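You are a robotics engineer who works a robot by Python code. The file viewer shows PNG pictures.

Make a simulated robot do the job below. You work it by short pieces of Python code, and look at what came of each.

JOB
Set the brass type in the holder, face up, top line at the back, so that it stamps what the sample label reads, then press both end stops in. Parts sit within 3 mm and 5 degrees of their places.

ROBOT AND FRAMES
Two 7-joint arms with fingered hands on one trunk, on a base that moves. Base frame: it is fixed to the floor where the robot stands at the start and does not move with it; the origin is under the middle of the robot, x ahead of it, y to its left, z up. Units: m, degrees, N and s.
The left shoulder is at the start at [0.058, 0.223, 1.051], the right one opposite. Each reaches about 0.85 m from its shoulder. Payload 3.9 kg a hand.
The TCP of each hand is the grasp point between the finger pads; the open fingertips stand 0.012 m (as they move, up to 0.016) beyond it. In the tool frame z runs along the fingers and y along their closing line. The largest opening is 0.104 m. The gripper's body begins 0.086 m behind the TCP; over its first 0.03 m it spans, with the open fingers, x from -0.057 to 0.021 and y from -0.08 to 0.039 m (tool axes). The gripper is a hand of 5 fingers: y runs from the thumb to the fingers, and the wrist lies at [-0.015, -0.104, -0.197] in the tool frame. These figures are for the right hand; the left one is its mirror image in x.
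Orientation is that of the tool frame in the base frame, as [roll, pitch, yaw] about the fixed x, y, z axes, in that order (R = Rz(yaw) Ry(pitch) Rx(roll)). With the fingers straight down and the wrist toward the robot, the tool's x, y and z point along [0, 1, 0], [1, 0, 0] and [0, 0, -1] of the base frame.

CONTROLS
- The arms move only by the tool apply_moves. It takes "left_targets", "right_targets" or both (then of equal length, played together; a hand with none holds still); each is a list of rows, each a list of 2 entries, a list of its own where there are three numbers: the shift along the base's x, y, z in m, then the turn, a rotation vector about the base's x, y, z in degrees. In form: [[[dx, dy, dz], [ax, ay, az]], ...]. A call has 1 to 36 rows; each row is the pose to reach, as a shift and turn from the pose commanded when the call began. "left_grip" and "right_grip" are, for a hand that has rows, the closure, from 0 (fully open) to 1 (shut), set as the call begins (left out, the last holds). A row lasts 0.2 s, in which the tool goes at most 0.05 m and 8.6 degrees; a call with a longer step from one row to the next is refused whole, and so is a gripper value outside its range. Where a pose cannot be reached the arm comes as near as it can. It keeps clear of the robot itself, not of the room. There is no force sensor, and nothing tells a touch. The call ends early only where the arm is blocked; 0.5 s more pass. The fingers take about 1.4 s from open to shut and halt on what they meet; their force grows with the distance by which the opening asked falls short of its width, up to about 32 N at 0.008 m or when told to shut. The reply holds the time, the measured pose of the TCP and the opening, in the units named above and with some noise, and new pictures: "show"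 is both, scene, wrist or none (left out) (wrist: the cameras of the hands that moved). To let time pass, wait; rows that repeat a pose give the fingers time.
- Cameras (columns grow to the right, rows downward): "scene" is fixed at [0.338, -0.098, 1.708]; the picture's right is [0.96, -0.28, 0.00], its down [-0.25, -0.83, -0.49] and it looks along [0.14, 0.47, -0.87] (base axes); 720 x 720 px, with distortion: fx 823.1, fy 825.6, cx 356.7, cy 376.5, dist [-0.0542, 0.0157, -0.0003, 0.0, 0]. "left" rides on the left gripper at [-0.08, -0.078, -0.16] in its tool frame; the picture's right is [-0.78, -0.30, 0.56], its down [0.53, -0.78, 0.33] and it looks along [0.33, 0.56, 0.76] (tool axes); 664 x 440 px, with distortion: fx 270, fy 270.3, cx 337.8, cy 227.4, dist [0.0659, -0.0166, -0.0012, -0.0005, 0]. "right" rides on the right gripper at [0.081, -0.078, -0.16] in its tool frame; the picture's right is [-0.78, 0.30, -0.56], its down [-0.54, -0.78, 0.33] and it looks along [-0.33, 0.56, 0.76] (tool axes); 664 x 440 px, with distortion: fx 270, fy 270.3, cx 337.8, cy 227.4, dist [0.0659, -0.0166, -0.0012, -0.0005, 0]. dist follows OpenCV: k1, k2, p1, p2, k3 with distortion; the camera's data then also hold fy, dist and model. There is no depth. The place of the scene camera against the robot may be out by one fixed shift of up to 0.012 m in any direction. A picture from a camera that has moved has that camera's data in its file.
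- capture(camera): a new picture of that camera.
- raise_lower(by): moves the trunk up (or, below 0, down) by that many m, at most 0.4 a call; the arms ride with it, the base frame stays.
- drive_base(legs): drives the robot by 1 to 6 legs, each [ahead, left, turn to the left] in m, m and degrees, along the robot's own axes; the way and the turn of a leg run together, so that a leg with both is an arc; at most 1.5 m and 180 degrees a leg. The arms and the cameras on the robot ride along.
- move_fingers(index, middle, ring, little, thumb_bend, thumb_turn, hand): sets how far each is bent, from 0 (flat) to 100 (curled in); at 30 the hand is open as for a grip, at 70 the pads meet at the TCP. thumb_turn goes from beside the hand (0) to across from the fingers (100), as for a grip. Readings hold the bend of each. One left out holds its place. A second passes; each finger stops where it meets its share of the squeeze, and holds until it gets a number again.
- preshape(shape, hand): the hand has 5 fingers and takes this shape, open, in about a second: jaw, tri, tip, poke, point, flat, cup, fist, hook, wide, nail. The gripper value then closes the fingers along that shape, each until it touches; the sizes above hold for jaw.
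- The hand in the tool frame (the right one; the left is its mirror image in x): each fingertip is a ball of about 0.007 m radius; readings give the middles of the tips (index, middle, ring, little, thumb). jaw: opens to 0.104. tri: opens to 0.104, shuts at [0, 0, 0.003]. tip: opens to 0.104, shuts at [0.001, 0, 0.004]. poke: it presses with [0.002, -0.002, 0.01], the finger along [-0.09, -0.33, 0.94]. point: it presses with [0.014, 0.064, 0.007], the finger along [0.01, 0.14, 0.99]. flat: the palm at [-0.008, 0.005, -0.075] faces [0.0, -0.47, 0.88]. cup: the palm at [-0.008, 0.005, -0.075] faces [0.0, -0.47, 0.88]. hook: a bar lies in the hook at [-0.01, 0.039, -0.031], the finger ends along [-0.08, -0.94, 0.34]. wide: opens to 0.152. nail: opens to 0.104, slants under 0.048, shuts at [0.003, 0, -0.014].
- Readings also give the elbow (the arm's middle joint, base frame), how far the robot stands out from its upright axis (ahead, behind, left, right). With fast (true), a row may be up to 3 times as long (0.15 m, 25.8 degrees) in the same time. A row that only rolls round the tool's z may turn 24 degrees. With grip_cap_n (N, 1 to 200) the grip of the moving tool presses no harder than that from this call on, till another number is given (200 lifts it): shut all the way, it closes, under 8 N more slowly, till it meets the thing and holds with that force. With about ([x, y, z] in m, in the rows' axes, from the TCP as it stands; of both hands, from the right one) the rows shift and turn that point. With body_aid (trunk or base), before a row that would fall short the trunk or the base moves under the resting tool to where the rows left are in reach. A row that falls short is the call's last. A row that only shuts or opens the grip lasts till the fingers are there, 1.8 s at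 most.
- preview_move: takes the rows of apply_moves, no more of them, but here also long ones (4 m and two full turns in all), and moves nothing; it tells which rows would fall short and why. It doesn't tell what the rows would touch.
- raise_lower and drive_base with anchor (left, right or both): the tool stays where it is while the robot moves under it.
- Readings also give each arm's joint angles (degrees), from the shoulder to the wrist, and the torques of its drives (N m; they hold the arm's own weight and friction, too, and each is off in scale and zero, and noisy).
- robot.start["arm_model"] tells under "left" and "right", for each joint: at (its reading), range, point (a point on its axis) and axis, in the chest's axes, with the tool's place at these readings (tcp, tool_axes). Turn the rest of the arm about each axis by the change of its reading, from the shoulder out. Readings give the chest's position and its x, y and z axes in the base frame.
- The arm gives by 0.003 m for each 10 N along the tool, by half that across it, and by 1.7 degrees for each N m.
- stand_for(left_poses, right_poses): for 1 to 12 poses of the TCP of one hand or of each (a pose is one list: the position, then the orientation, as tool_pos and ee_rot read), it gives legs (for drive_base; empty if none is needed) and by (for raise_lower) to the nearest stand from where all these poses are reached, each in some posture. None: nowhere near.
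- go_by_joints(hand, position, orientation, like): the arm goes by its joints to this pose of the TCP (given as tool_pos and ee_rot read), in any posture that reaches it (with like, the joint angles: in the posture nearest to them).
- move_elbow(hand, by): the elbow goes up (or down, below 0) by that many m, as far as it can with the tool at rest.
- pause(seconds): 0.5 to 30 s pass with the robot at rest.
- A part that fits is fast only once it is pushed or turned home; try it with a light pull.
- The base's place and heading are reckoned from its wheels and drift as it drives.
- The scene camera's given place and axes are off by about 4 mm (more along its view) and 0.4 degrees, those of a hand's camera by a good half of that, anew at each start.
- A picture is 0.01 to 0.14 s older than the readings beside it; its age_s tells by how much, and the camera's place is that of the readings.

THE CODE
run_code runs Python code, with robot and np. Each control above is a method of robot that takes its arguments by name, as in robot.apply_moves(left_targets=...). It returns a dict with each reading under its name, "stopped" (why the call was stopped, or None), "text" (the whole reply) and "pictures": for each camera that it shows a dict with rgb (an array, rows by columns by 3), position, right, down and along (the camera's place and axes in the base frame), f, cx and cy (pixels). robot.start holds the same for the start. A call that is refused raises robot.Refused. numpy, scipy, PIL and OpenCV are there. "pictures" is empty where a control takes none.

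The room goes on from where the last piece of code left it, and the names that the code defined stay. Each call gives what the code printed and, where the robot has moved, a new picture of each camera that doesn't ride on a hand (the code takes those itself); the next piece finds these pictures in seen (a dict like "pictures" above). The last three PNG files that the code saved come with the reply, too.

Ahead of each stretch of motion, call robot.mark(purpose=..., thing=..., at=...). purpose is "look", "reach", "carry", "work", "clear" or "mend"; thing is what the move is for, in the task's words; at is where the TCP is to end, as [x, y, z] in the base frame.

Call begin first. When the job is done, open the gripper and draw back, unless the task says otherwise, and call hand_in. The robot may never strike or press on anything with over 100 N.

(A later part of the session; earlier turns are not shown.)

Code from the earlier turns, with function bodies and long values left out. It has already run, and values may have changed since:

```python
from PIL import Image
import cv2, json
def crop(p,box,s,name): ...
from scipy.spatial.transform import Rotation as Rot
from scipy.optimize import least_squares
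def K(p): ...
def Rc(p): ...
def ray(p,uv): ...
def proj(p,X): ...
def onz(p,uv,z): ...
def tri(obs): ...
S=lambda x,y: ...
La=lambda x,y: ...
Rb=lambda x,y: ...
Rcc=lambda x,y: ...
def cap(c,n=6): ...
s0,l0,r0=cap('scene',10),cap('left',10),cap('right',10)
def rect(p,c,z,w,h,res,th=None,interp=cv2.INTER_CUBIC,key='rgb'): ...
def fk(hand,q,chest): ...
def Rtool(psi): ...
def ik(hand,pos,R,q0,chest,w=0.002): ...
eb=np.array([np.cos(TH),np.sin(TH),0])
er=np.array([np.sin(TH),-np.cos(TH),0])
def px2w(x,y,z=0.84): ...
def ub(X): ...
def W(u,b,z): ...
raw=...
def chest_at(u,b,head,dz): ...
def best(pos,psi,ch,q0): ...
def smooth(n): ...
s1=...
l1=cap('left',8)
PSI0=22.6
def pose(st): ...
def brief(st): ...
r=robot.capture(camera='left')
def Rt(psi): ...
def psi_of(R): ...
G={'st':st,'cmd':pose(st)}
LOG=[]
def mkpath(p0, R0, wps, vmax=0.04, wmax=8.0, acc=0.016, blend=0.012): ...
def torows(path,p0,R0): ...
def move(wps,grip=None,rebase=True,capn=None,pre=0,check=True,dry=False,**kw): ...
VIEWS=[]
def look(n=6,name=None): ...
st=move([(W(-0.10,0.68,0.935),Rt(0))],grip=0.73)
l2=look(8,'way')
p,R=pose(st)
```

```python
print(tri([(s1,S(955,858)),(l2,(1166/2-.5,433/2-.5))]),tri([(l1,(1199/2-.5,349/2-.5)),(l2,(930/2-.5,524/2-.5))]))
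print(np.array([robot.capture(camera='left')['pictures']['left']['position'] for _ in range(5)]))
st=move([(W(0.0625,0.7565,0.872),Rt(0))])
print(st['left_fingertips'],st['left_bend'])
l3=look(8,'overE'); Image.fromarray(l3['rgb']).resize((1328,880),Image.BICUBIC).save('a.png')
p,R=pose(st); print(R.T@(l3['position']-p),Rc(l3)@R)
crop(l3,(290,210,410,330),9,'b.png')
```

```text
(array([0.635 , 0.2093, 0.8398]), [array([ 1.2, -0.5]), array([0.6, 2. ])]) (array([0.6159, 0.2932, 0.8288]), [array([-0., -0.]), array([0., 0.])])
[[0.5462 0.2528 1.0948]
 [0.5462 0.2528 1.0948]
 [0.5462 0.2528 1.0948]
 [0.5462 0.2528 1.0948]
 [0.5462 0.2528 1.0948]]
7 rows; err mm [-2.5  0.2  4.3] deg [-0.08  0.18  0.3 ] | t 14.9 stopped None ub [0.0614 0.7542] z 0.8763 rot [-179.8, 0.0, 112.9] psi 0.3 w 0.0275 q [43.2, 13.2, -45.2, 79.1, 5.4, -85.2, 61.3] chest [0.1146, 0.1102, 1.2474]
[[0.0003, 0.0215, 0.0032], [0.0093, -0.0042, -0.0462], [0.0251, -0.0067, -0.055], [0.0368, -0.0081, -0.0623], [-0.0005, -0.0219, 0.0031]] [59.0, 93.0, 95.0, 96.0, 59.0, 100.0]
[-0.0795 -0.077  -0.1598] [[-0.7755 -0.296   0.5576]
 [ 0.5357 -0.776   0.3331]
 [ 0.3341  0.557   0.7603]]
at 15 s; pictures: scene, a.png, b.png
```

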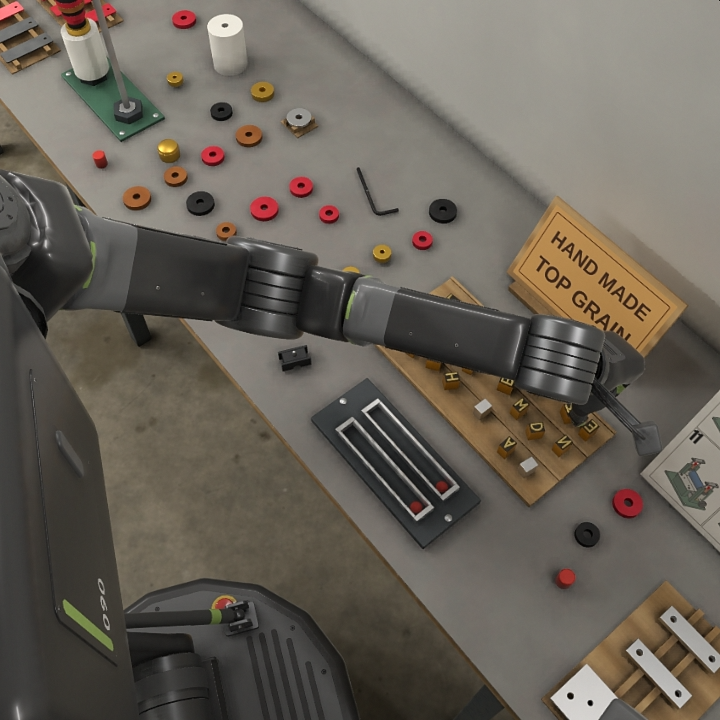

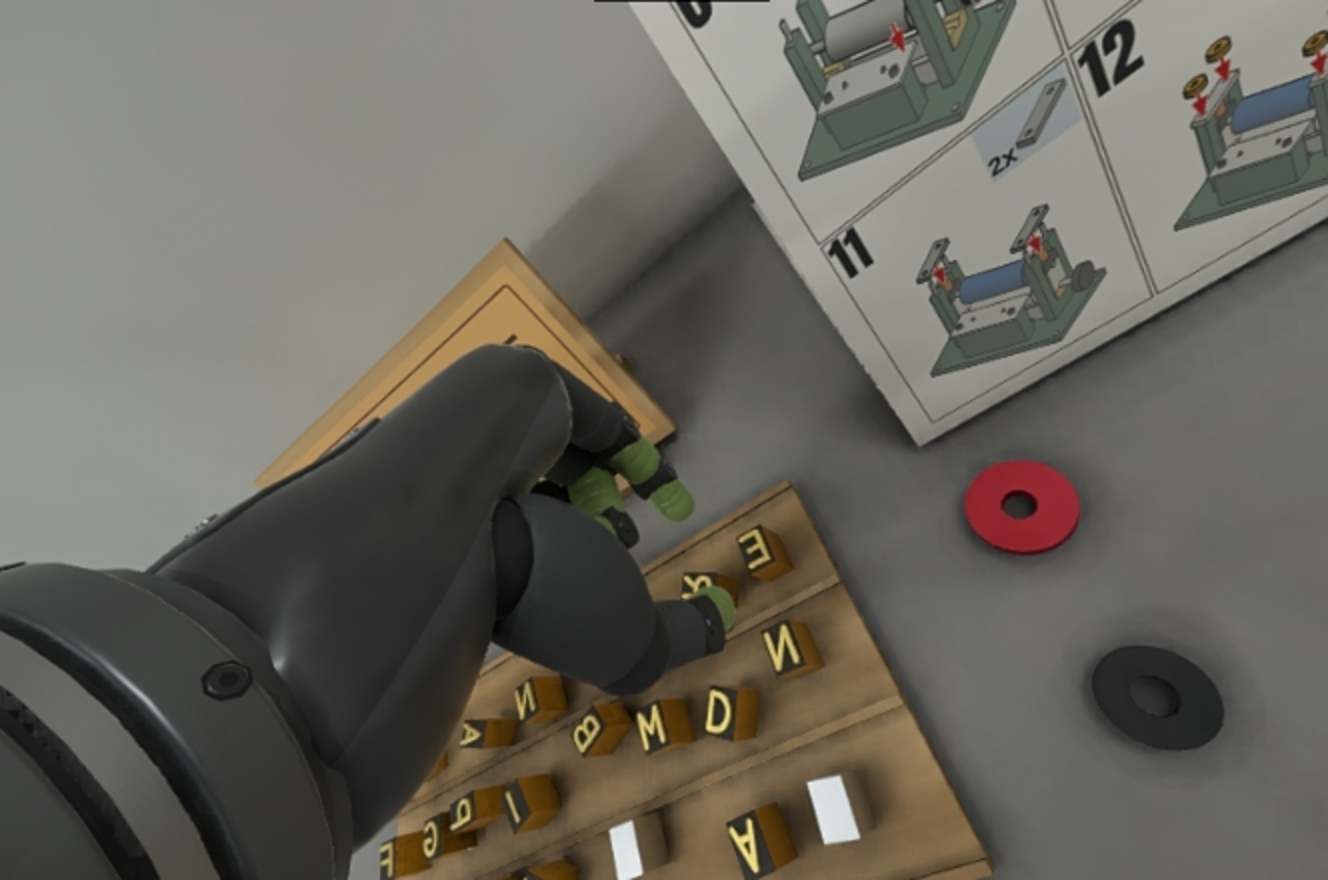

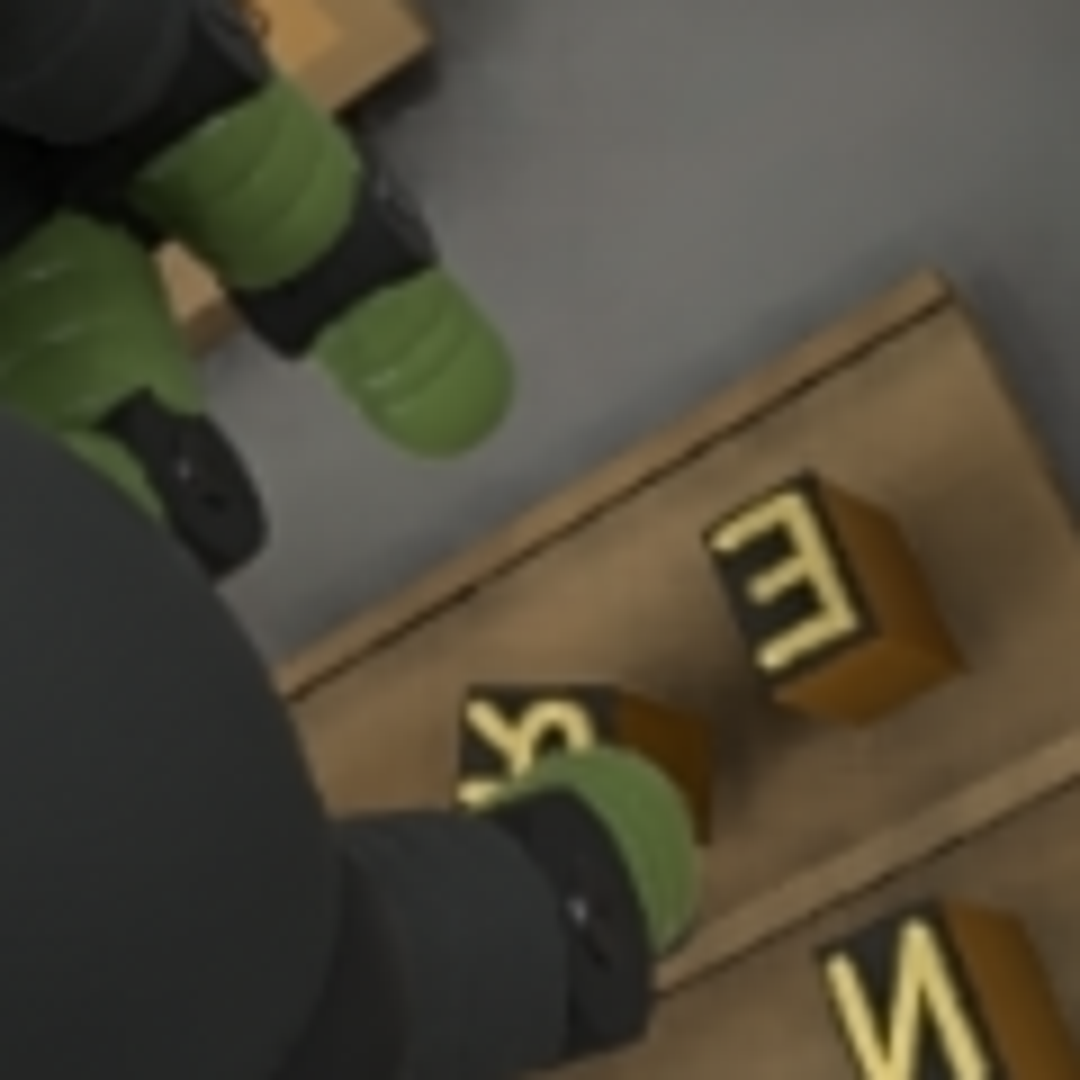

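```python
def yel(rgb):
    a=rgb.astype(np.float32); return np.clip((a[...,1]*1.0-0.25*a[...,0]+0.25*a[...,2]),0,255)
views={'s':s1,'l0':l0,'l1':l1,'l2':l2,'l3':l3}
for p in views.values(): p['g']=yel(p['rgbf'])
ims=[rect(p,W(-0.06,0.712,0),0.834,0.30,0.135,0.0002) for p in (s1,l1,l2,l3)]
Image.fromarray(np.vstack(ims[:2])).save('a.png'); Image.fromarray(np.vstack(ims[2:])).save('b.png')
p,R=pose(st)
tips=np.array(st['left_fingertips'])[[0,4]]
uv=proj(l3,p+tips@R.T); print(uv,(uv+.5-[290,210])*9)
```

```text
[[337.6134 254.5166]
 [357.6859 308.1784]] [[433.0206 405.1498]
 [613.6733 888.1055]]
at 15 s; pictures: a.png, b.png
```

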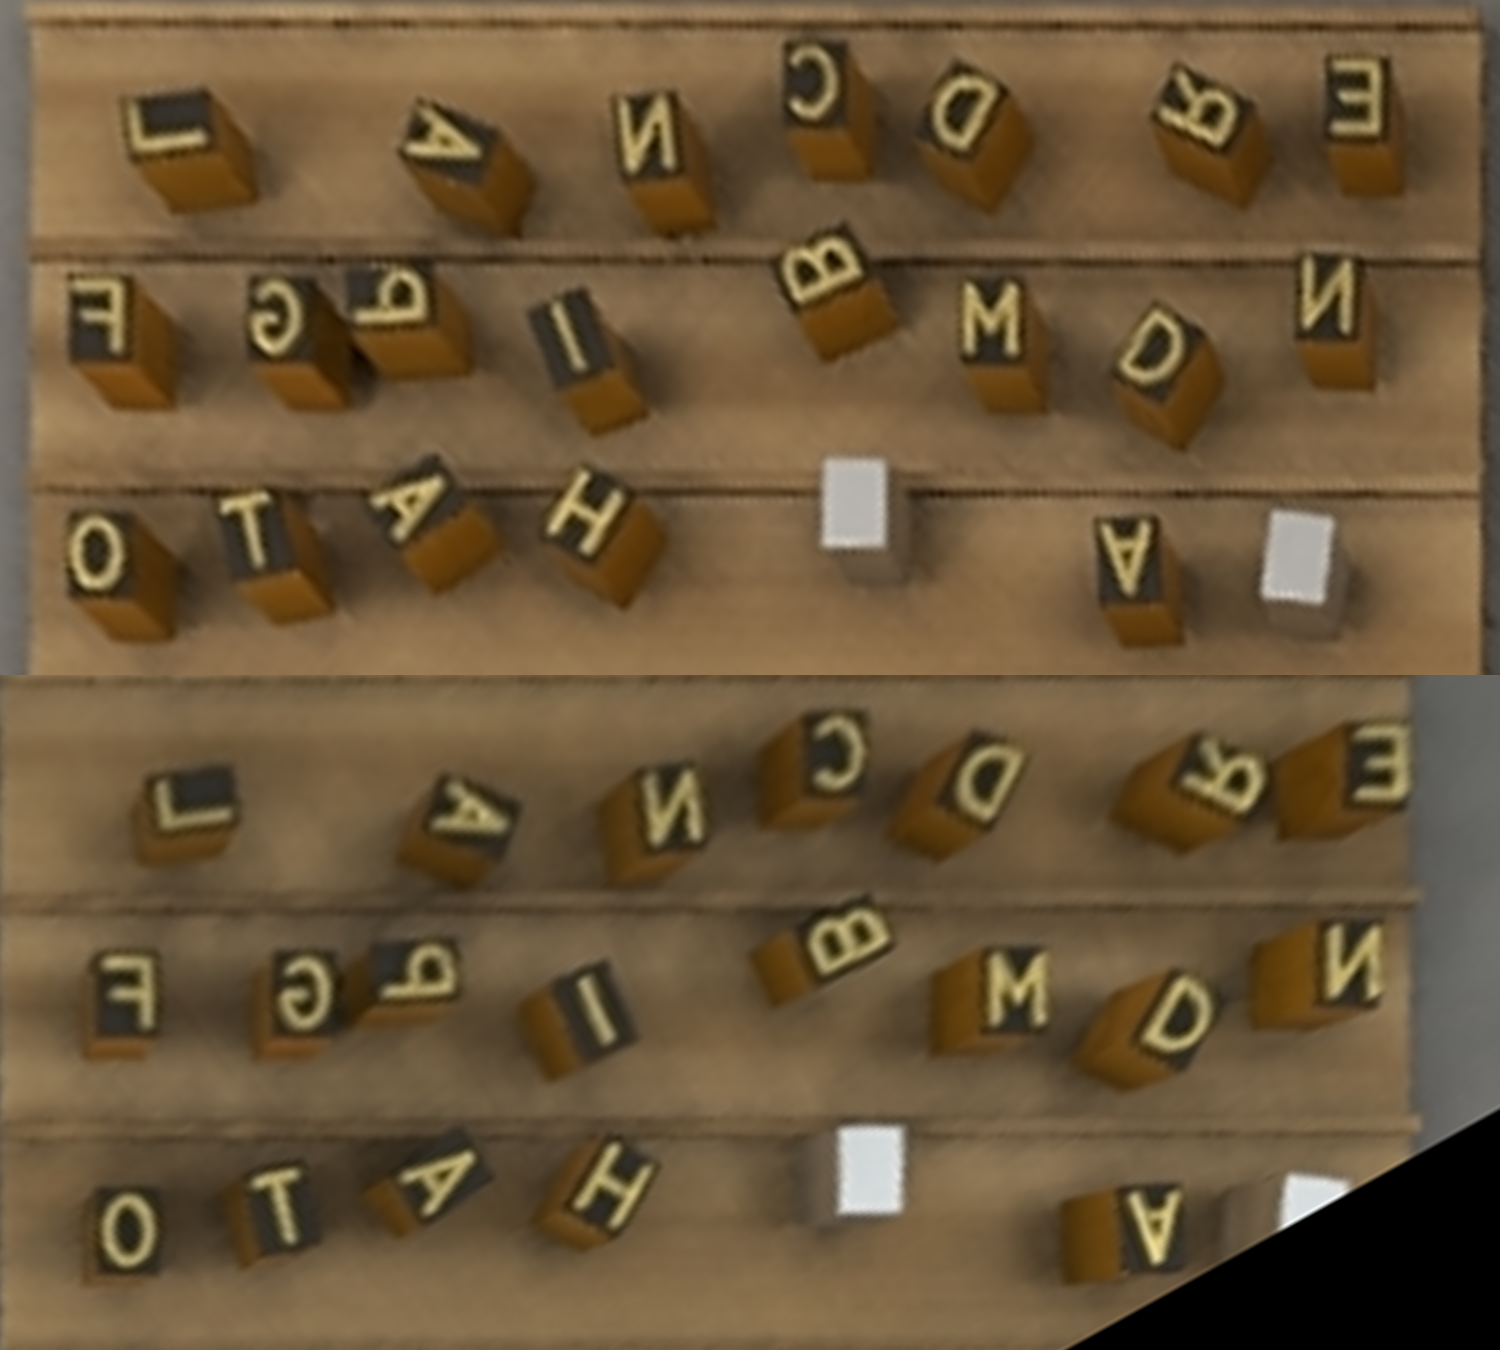

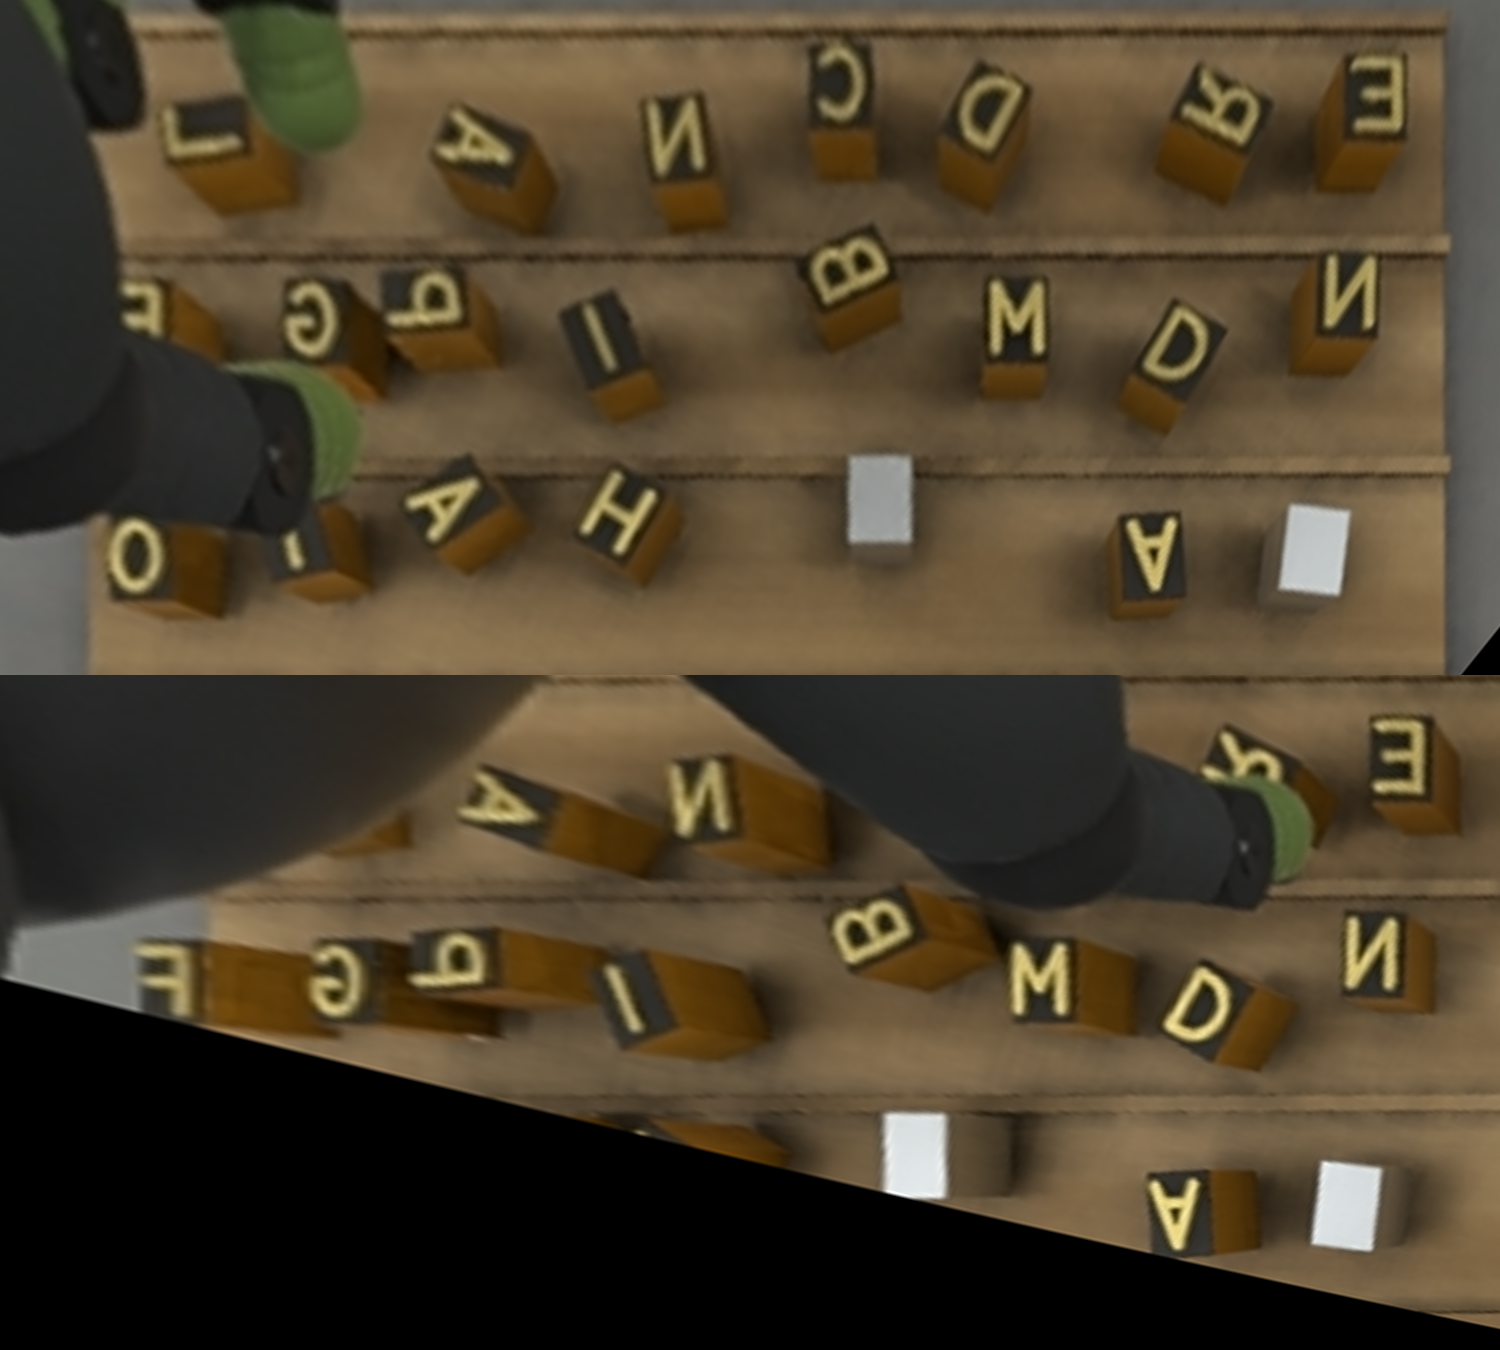

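```python
from scipy import ndimage as ndi
def R2(a): a=np.radians(a); return np.array([[np.cos(a),-np.sin(a)],[np.sin(a),np.cos(a)]])
def face_pts(u,b,ang,z,loc):
    q=loc@R2(ang).T+[u,b]; return q[...,0:1]*er+q[...,1:2]*eb+np.array([0,0,z])
def samp(p,X,key='g'):
    uv=proj(p,X); return ndi.map_coordinates(p[key],[uv[...,1],uv[...,0]],order=1,mode='nearest')
def prep(p):
    p['g']=yel(p['rgbf']); return p
gx,gy=np.meshgrid(np.arange(-6.0,6.01,.25)/1000,np.arange(8.5,-8.51,-.25)/1000); LOC=np.stack([gx,gy],-1)
def ncc(a,b):
    a=a-a.mean();b=b-b.mean(); return (a*b).sum()/np.sqrt((a*a).sum()*(b*b).sum()+1e-9)
from scipy.optimize import minimize
def match(p,T,u,b,ang,z,rng=0.006,loc=LOC,rot=False):
    bs=(-1,0,0)
    for du in np.arange(-rng,rng+1e-6,0.001):
        for db in np.arange(-rng,rng+1e-6,0.001):
            c=ncc(samp(p,face_pts(u+du,b+db,ang,z,loc[::2,::2])),T[::2,::2])
            if c>bs[0]: bs=(c,du,db)
    f=lambda x:-ncc(samp(p,face_pts(u+x[0]/1e3,b+x[1]/1e3,ang+(x[2]*5 if rot else 0),z,loc)),T)
    x0=np.array([bs[1]*1e3,bs[2]*1e3]+([0] if rot else []))
    o=minimize(f,x0,method='Nelder-Mead',options=dict(xatol=.01,fatol=1e-5,initial_simplex=np.vstack([x0,x0+np.eye(len(x0))*.5])))
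    return u+o.x[0]/1e3,b+o.x[1]/1e3,ang+(o.x[2]*5 if rot else 0),-o.fun
def b2ub(x,y): return np.array([-0.06+(x-749.5)*.0002,0.712+(337-y)*.0002])
ref={'L':(207,130),'A1':(478,146),'N1':(675,136),'C':(841,85),'D1':(990,109),'R':(1221,110),'E':(1376,97),'G':(312,321),'P':(426,298),'I':(602,336),'B':(849,269),'M':(1016,319),'D2':(1178,349),'N2':(1348,295),'O':(137,556),'A2':(447,503),'H':(619,513),'S1':(880,500),'A3':(1155,555),'S2':(1315,550)}
gx,gy=np.meshgrid(np.arange(-8.0,8.01,.25)/1000,np.arange(10.5,-10.51,-.25)/1000); LOCS=np.stack([gx,gy],-1)
OBS={}
for k,xy in ref.items():
    u,b=b2ub(*xy); ang=raw[k][2]; loc=LOCS if k[0]=='S' else LOC
    T=samp(l2,face_pts(u,b,ang,0.834,loc)); OBS[k]={'l2':proj(l2,W(u,b,0.834))}; out=[]
    for n,p,off in (('s',s1,(-0.005,0)),('l1',l1,(0,0)),('l3',l3,(0.005,0.003)),('l0',l0,(0,0))):
        if n=='l3' and k in('L','C','D1','R','O','A2','H','S1'): continue
        if n=='l1' and k=='S2': continue
        uu,bb,_,c=match(p,T,u+off[0],b+off[1],ang,0.834,loc=loc,rng=0.005)
        out.append(f'{n}:{(uu-u)*1e3:.1f},{(bb-b)*1e3:.1f},{c:.2f}')
        if c>0.7: OBS[k][n]=proj(p,W(uu,bb,0.834))
    print(k,*out)
```

```text
L s:-7.1,0.9,0.97 l1:-1.5,0.6,0.93 l0:-2.2,-0.1,0.87
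A1 s:-6.4,0.6,0.97 l1:-0.8,0.8,0.92 l3:4.8,2.7,0.91 l0:-1.3,0.1,0.88
N1 s:-5.9,0.4,0.97 l1:-0.5,0.8,0.94 l3:4.6,2.8,0.95 l0:-1.0,0.0,0.85
C s:-5.6,0.2,0.95 l1:-0.3,1.0,0.92 l0:-0.8,0.2,0.79
D1 s:-5.2,-0.0,0.96 l1:-0.0,1.0,0.93 l0:-0.7,-0.0,0.83
R s:-4.7,-0.4,0.95 l1:0.5,1.2,0.94 l0:-0.2,0.4,0.86
E s:-4.5,-0.6,0.95 l1:0.8,1.2,0.93 l3:4.1,2.5,0.95 l0:0.4,0.4,0.85
G s:-7.0,0.6,0.96 l1:-1.1,0.3,0.95 l3:5.1,2.7,0.94 l0:-1.7,-0.5,0.83
P s:-6.7,0.5,0.97 l1:-0.9,0.5,0.94 l3:4.9,2.7,0.97 l0:-1.3,-0.3,0.87
I s:-6.4,0.3,0.97 l1:-0.9,0.8,0.91 l3:5.0,2.3,0.90 l0:-1.3,-0.5,0.84
B s:-5.7,-0.0,0.96 l1:-0.3,0.8,0.93 l3:4.4,2.6,0.95 l0:-0.8,-0.3,0.87
M s:-5.4,-0.2,0.96 l1:0.1,0.7,0.94 l3:4.4,2.7,0.97 l0:-0.4,-0.2,0.87
D2 s:-5.0,-0.5,0.94 l1:0.5,0.8,0.95 l3:4.3,2.8,0.96 l0:-0.1,-0.1,0.90
N2 s:-4.7,-0.5,0.96 l1:0.8,0.9,0.93 l3:4.1,2.7,0.97 l0:0.2,-0.2,0.89
O s:-7.9,0.6,0.96 l1:-1.4,0.0,0.96 l0:-2.1,-1.0,0.89
A2 s:-6.9,0.3,0.98 l1:-0.9,0.2,0.98 l0:-1.6,-0.7,0.94
H s:-6.5,0.0,0.97 l1:-0.6,0.3,0.95 l0:-1.2,-0.7,0.91
S1 s:-5.2,-0.7,0.99 l1:-1.9,0.8,0.97 l0:-2.1,-1.2,0.97
A3 s:-5.2,-0.7,0.96 l1:0.5,0.3,0.96 l3:4.4,2.9,0.97 l0:-0.3,-0.7,0.88
S2 s:-3.5,-1.5,0.98 l3:6.4,3.7,0.99 l0:-0.8,-1.4,0.97
at 15 s; pictures: none, as the robot has not moved
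```

```python
def adj(p,x):
    # x: shift (mm) and turn (deg) in camera axes
    R=Rc(p); q=dict(p); q['position']=np.array(p['position'])+R.T@(np.array(x[:3])/1000)
    Rn=(R.T@Rot.from_rotvec(x[3:6],degrees=True).as_matrix()).T
    q['right'],q['down'],q['along']=Rn; return q
names=list(OBS)
p3,R3=pose(l3['st']); tipsW=p3+tips@R3.T
tipuv=np.array([[440,388],[597,860]])/9+[290,210]-.5
def unpack(x):
    he=x[:6]; cams={'s':adj(s1,x[6:12])}
    for i,n in enumerate(['l0','l1','l2','l3']): cams[n]=adj(views[n],he+x[12+6*i:18+6*i])
    z,zs=x[36:38]; X={k:W(x[38+2*i]/1e3,x[39+2*i]/1e3,(zs if k[0]=='S' else z)/1e3) for i,k in enumerate(names)}
    return cams,X
def res(x,tipw=1):
    cams,X=unpack(x); r=[]
    for k in names:
        for n,uv in OBS[k].items(): r+=list((proj(cams[n],X[k])-uv)/0.15)
    r+=list(x[:3]/2)+list(x[3:6]/.25)+list(x[6:9]/8)+list(x[9:12]/.5)
    r+=list(x[12:15]/[3,3,3])+list(x[15:18]/.25)
    for i in (1,2,3): r+=list(x[12+6*i:15+6*i]/0.6)+list(x[15+6*i:18+6*i]/.1)
    r+=list(tipw*((proj(adj(l3,x[:6]),tipsW)-tipuv)/1.5).ravel())
    return np.array(r)
x0=np.r_[np.zeros(36),832,830,np.concatenate([b2ub(*ref[k])*1e3 for k in names])]
for tw in (0,1):
    o=least_squares(res,x0,args=(tw,),loss='soft_l1'); x=o.x
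    sd=np.sqrt(np.diag(np.linalg.inv(o.jac.T@o.jac)))
    print('he',x[:6].round(2),sd[:6].round(2),'scene',x[6:12].round(2));print(x[12:36].reshape(4,6).round(2)); print('z',x[36:38],sd[36:38],'rms',np.sqrt(np.mean(o.fun[:-40]**2))*.15,'tip',proj(adj(l3,x[:6]),tipsW)-tipuv)
    cams,X=unpack(x); print('E',ub(X['E']),'O',ub(X['O']))
```

```text
he [-0.28  0.89 -0.08 -0.19  0.02 -0.04] [1.89 1.98 1.88 0.13 0.09 0.14] scene [-2.75  6.49 -4.77 -0.03  0.31 -0.57]
[[ 0.49 -0.58  0.03  0.    0.02  0.  ]
 [-0.2   0.14  0.15  0.02 -0.05  0.07]
 [ 0.24 -0.64 -0.16  0.03  0.02 -0.06]
 [-0.08  0.53  0.01 -0.09  0.03 -0.01]]
z [829.2404 826.1791] [2.2249 2.2264] rms 0.05733017507863021 tip [[-0.5137 -0.1654]
 [ 2.0956  0.7844]]
E [0.0665 0.7622] O [-0.1854  0.6681]
he [ 0.19  1.02 -0.41 -0.19  0.02 -0.05] [1.   0.93 1.86 0.13 0.09 0.14] scene [-2.83  7.   -5.33 -0.03  0.3  -0.58]
[[ 0.54 -0.64 -0.02  0.    0.02  0.01]
 [-0.2   0.12  0.14  0.02 -0.05  0.07]
 [ 0.22 -0.58 -0.17  0.03  0.02 -0.06]
 [-0.07  0.52  0.03 -0.09  0.03 -0.01]]
z [829.0745 826.0128] [1.7676 1.7725] rms 0.05735195851887685 tip [[-1.1352 -0.4103]
 [ 1.3351  0.4094]]
E [0.0669 0.7618] O [-0.1851  0.6676]
at 15 s; pictures: none, as the robot has not moved
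```

```python
HE=x[:6].copy(); SC=x[6:12].copy(); CAM=cams; XL=X; ZT=x[36]/1e3; ZS=x[37]/1e3
c3=CAM['l3']; cv=lambda x,y:(290+x/9-.5,210+y/9-.5)
for zf in (0.828,):
    cs=[onz(c3,cv(*q),zf) for q in [(812,470),(701,527),(770,688),(880,630)]]; print(ub(np.array(cs))*1e3)
    for top,bot in ((cs[3],(967,668)),(cs[2],(855,725))):
        zs=np.linspace(.79,.83,401); d=[np.linalg.norm(proj(c3,[top[0],top[1],z])-cv(*bot)) for z in zs]; print(zs[np.argmin(d)],min(d))
def zoom(p,box,s,lines=(),pts=(),name='a.png',gain=1.0):
    im=cv2.resize(np.clip(p['rgbf'][box[1]:box[3],box[0]:box[2]]*gain,0,255).astype(np.uint8),None,fx=s,fy=s,interpolation=cv2.INTER_CUBIC)
    f=lambda X:np.round(((proj(p,X)+.5-box[:2])*s-.5)*16).astype(np.int32)
    for L,col in lines:
        L=np.array(L); D=np.concatenate([np.linspace(L[i],L[i+1],8) for i in range(len(L)-1)])
        cv2.polylines(im,[f(D)],False,col,1,cv2.LINE_AA,4)
    for X,col in pts: cv2.circle(im,tuple(int(v) for v in f(np.array(X))),48,col,-1,cv2.LINE_AA,4)
    if name: Image.fromarray(im).save(name)
    return im
zoom(CAM['l2'],(420,320,664,440),6,name='a.png')
zoom(CAM['l3'],(380,370,470,440),12,name='b.png')
Image.fromarray(rect(CAM['s'],W(-0.05,0.557,0),0.818,0.22,0.11,0.00015)).save('c.png')
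```

```text
[[ 74.0377 770.9522]
 [ 61.3087 771.6668]
 [ 61.5977 754.1675]
 [ 73.7433 753.9461]]
0.8076 0.00488981000084818
0.8089 0.6282940397711226
at 15 s; pictures: a.png, b.png, c.png
```

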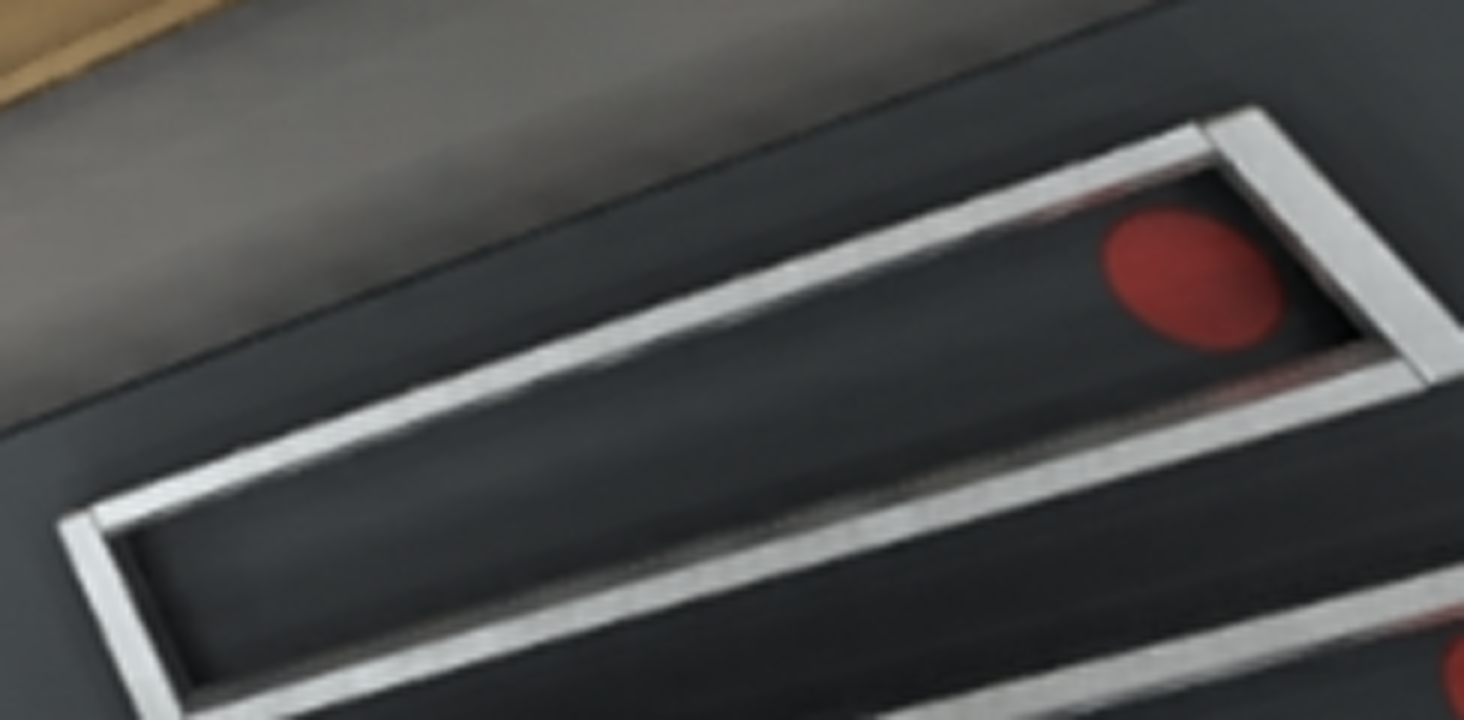

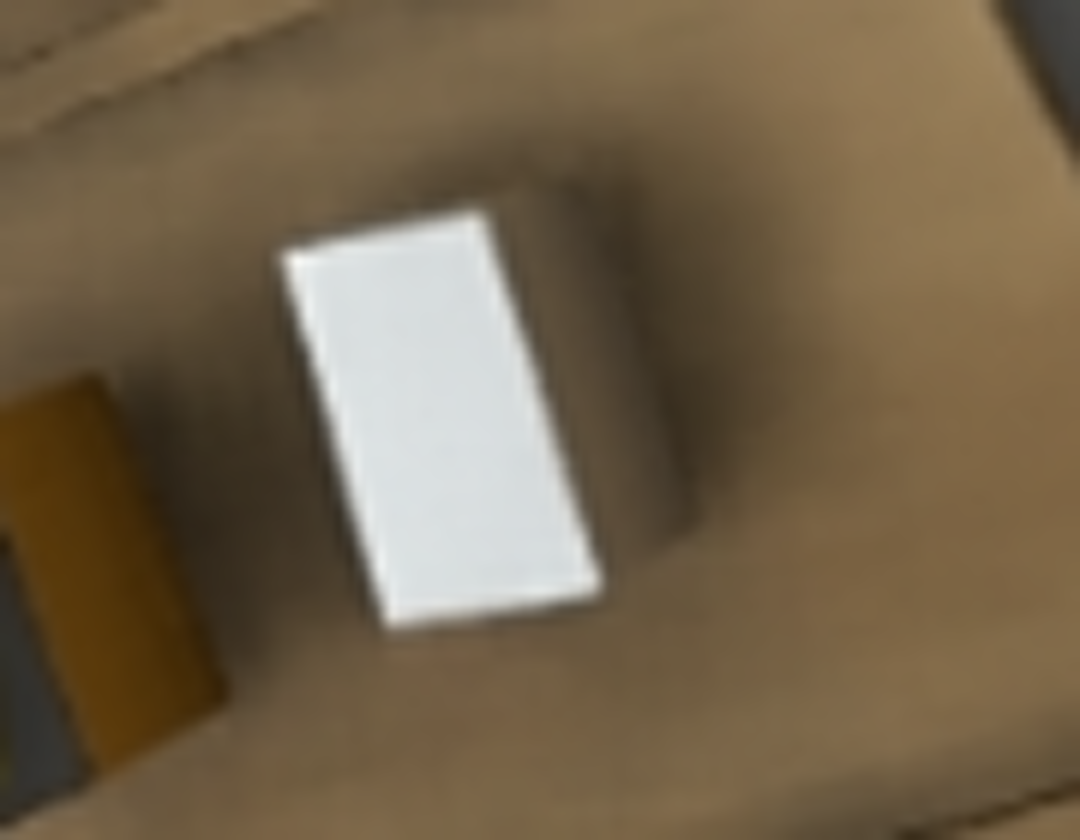

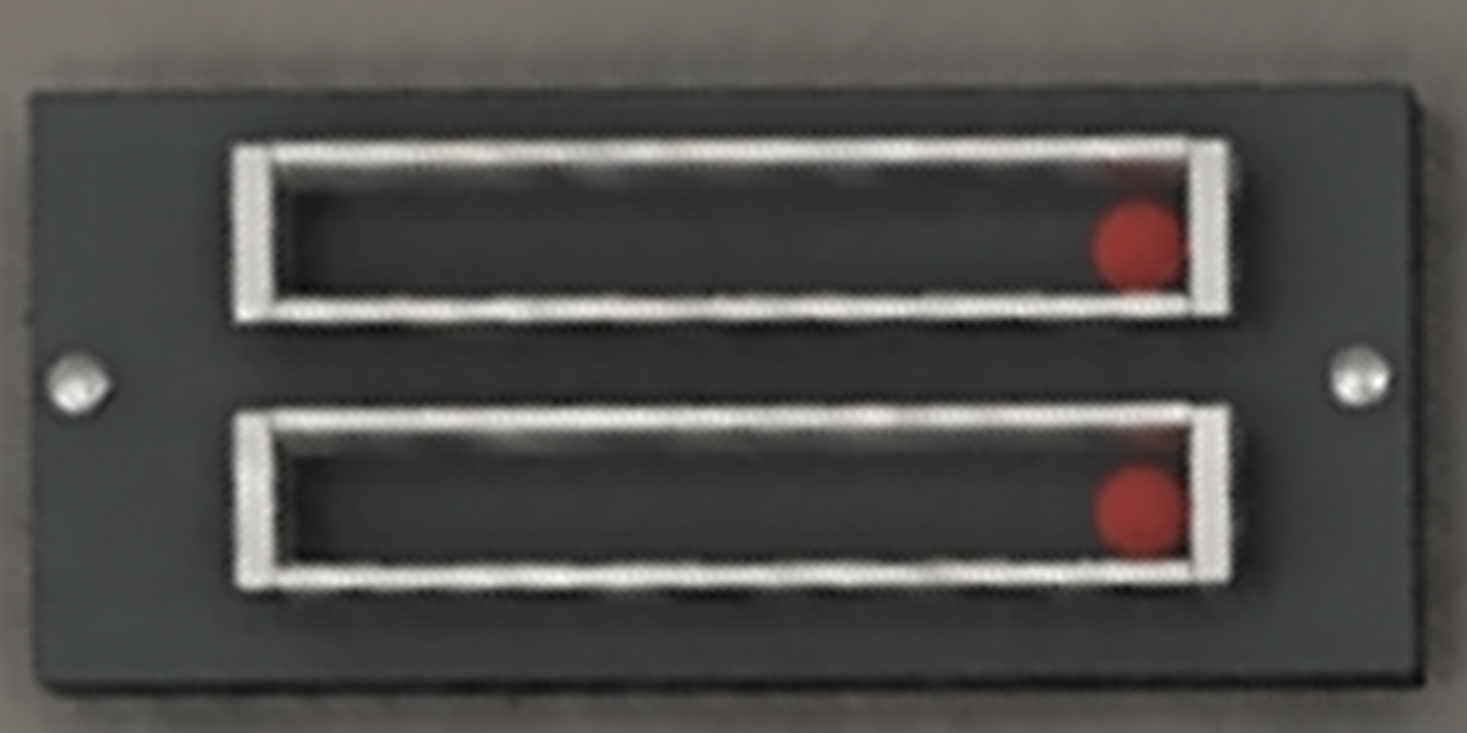

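```python
sC=lambda x,y:proj(CAM['s'],W(-0.05+(x-733)*.00015,0.557+(366-y)*.00015,0.818))
A2_=lambda x,y:np.array([420+(x+.5)/6-.5,320+(y+.5)/6-.5])
La2=lambda x,y:np.array([440+(x+.5)/7-.5,120+(y+.5)/7-.5])
cs_,c2,c0=CAM['s'],CAM['l2'],CAM['l0']
pts={'red back':[(cs_,sC(1138,247)),(c2,A2_(1193,279)),(c0,La2(705,305))],
'red front':[(cs_,sC(1140,512)),(c0,La2(922,373))],
'BR outer':[(cs_,sC(1229,141)),(c2,A2_(1257,104)),(c0,La2(686,200))],
'BR inner':[(cs_,sC(1189,141)),(c2,A2_(1203,124))],
'FR inner':[(cs_,sC(1191,316)),(c2,A2_(1431,382))],
'BL outer':[(cs_,sC(233,147)),(c2,A2_(56,521)),(c0,La2(215,765))],
'BL inner':[(cs_,sC(272,146)),(c2,A2_(90,510))],
'fFL':[(cs_,sC(236,590)),(c0,La2(520,935))],
'fFR':[(cs_,sC(1231,582)),(c0,La2(1066,312))],
'fBL':[(cs_,sC(235,413)),(c0,La2(390,860))],
'plateBL':[(cs_,sC(28,93)),(c2,(790/2-.5,804/2-.5)),(c0,La2(83,868))],
'plateBR':[(cs_,sC(1410,86)),(c2,(1311/2-.5,613/2-.5)),(c0,La2(716,108))],
}
for k,v in pts.items():
    X,e=tri(v); print(k,(ub(X)*1e3).round(1),round(X[2]*1e3,1),e)
Image.fromarray(np.vstack([rect(c2,W(-0.05,0.575,0),0.818,0.165,0.05,0.00011),rect(cs_,W(-0.05,0.575,0),0.818,0.165,0.05,0.00011),rect(c0,W(-0.05,0.575,0),0.818,0.165,0.05,0.00011)])).save('a.png')
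```

```text
red back [  9.3 576.8] 811.5 [array([-0.2,  0.2]), array([-0.1,  0.1]), array([-0.2, -0.1])]
red front [  9.5 537.1] 811.7 [array([ 0.1, -0. ]), array([0.1, 0. ])]
BR outer [ 24.7 590.3] 819.8 [array([ 0.1, -0.2]), array([ 0.1, -0.2]), array([0.2, 0.1])]
BR inner [ 19. 590.] 820.4 [array([0.1, 0. ]), array([-0. ,  0.2])]
FR inner [ 19.2 564. ] 819.7 [array([0.1, 0. ]), array([-0. ,  0.1])]
BL outer [-124.5  589.3] 819.1 [array([-0.1,  0.1]), array([-0.1, -0.1]), array([ 0., -0.])]
BL inner [-118.5  589.2] 820.3 [array([-0.1, -0.1]), array([ 0.2, -0.1])]
fFL [-124.   522.9] 819.4 [array([-0.,  0.]), array([-0., -0.])]
fFR [ 25.  524.2] 819.2 [array([-0.,  0.]), array([-0., -0.])]
fBL [-123.9  549.4] 820.0 [array([ 0., -0.]), array([0., 0.])]
plateBL [-158.4  600.7] 810.0 [array([0.2, 0.5]), array([-0.4,  0.4]), array([-0.2, -0. ])]
plateBR [ 50.1 601.5] 811.1 [array([-0.1, -0. ]), array([-0.2, -0.3]), array([ 0.1, -0. ])]
at 15 s; pictures: a.png
```

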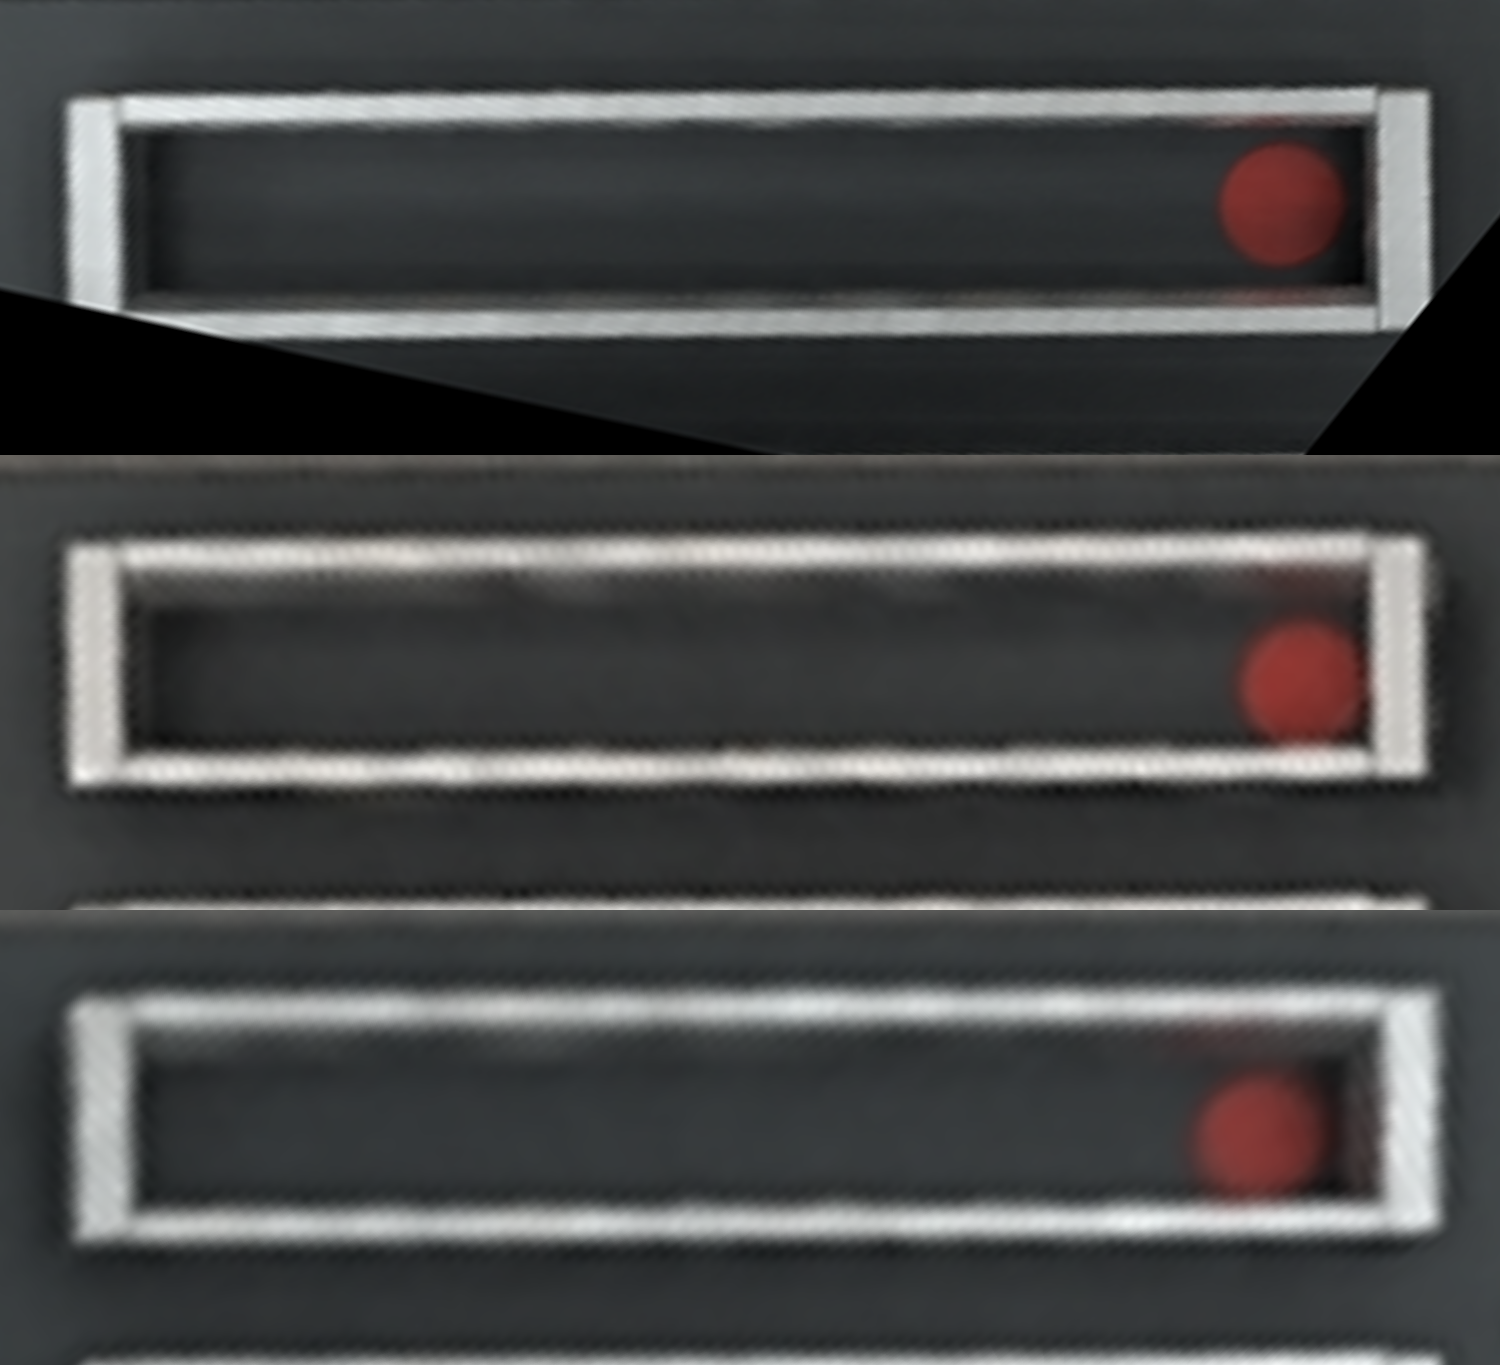

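```python
def edge_prof(p,u,b,ang,z,axis,span,key='g',rng=0.011):
    t=np.arange(-rng,rng,0.00005); s_=np.linspace(-span,span,41)
    loc=np.stack(np.meshgrid(t,s_),-1) if axis==0 else np.stack(np.meshgrid(t,s_)[::-1],-1)
    uv=proj(p,face_pts(u,b,ang,z,loc)); v=ndi.map_coordinates(p[key],[uv[...,1],uv[...,0]],order=3).mean(0)
    return t,v
for n in ('l2','l3','s'):
    p=CAM[n]
    for k,ang in (('S2',-5),('S1',0)):
        if n=='l3' and k=='S1': continue
        u,b=ub(XL[k]); out=[]
        for ax,sp in ((0,.005),(1,.003)):
            t,v=edge_prof(p,u,b,ang,ZS,ax,sp); d=np.gradient(v); out.append(((t[np.argmin(d)]-t[np.argmax(d)])*1e3).round(2))
        print(n,k,out)
tiles=[]
for k in ['E','N2','M','A3']:
    row=[]
    for n in ('l2','l3'):
        X=XL[k]; row.append(rect(CAM[n],X,0.828,0.036,0.036,0.0001,th=np.radians(22.6+raw[k][2]%180)))
    tiles.append(np.vstack(row))
Image.fromarray(np.hstack(tiles)).save('a.png')
for nm,obs in (('near',[(cs_,(540+328/12-.5,550+318/12-.5)),(c0,(600.5,53.5))]),):
    print(tri(obs))
zoom(c0,(580,35,620,80),16,name='b.png'); 
crop(r0,(270,185,310,225),16,'c.png')
```

```text
l2 S2 [np.float64(12.65), np.float64(17.55)]
l2 S1 [np.float64(12.95), np.float64(17.8)]
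l3 S2 [np.float64(12.65), np.float64(17.55)]
s S2 [np.float64(12.9), np.float64(17.7)]
s S1 [np.float64(12.7), np.float64(17.9)]
(array([0.6314, 0.0709, 0.8226]), [array([-0.8,  0.8]), array([-0.9, -0.3])])
at 15 s; pictures: a.png, b.png, c.png
```

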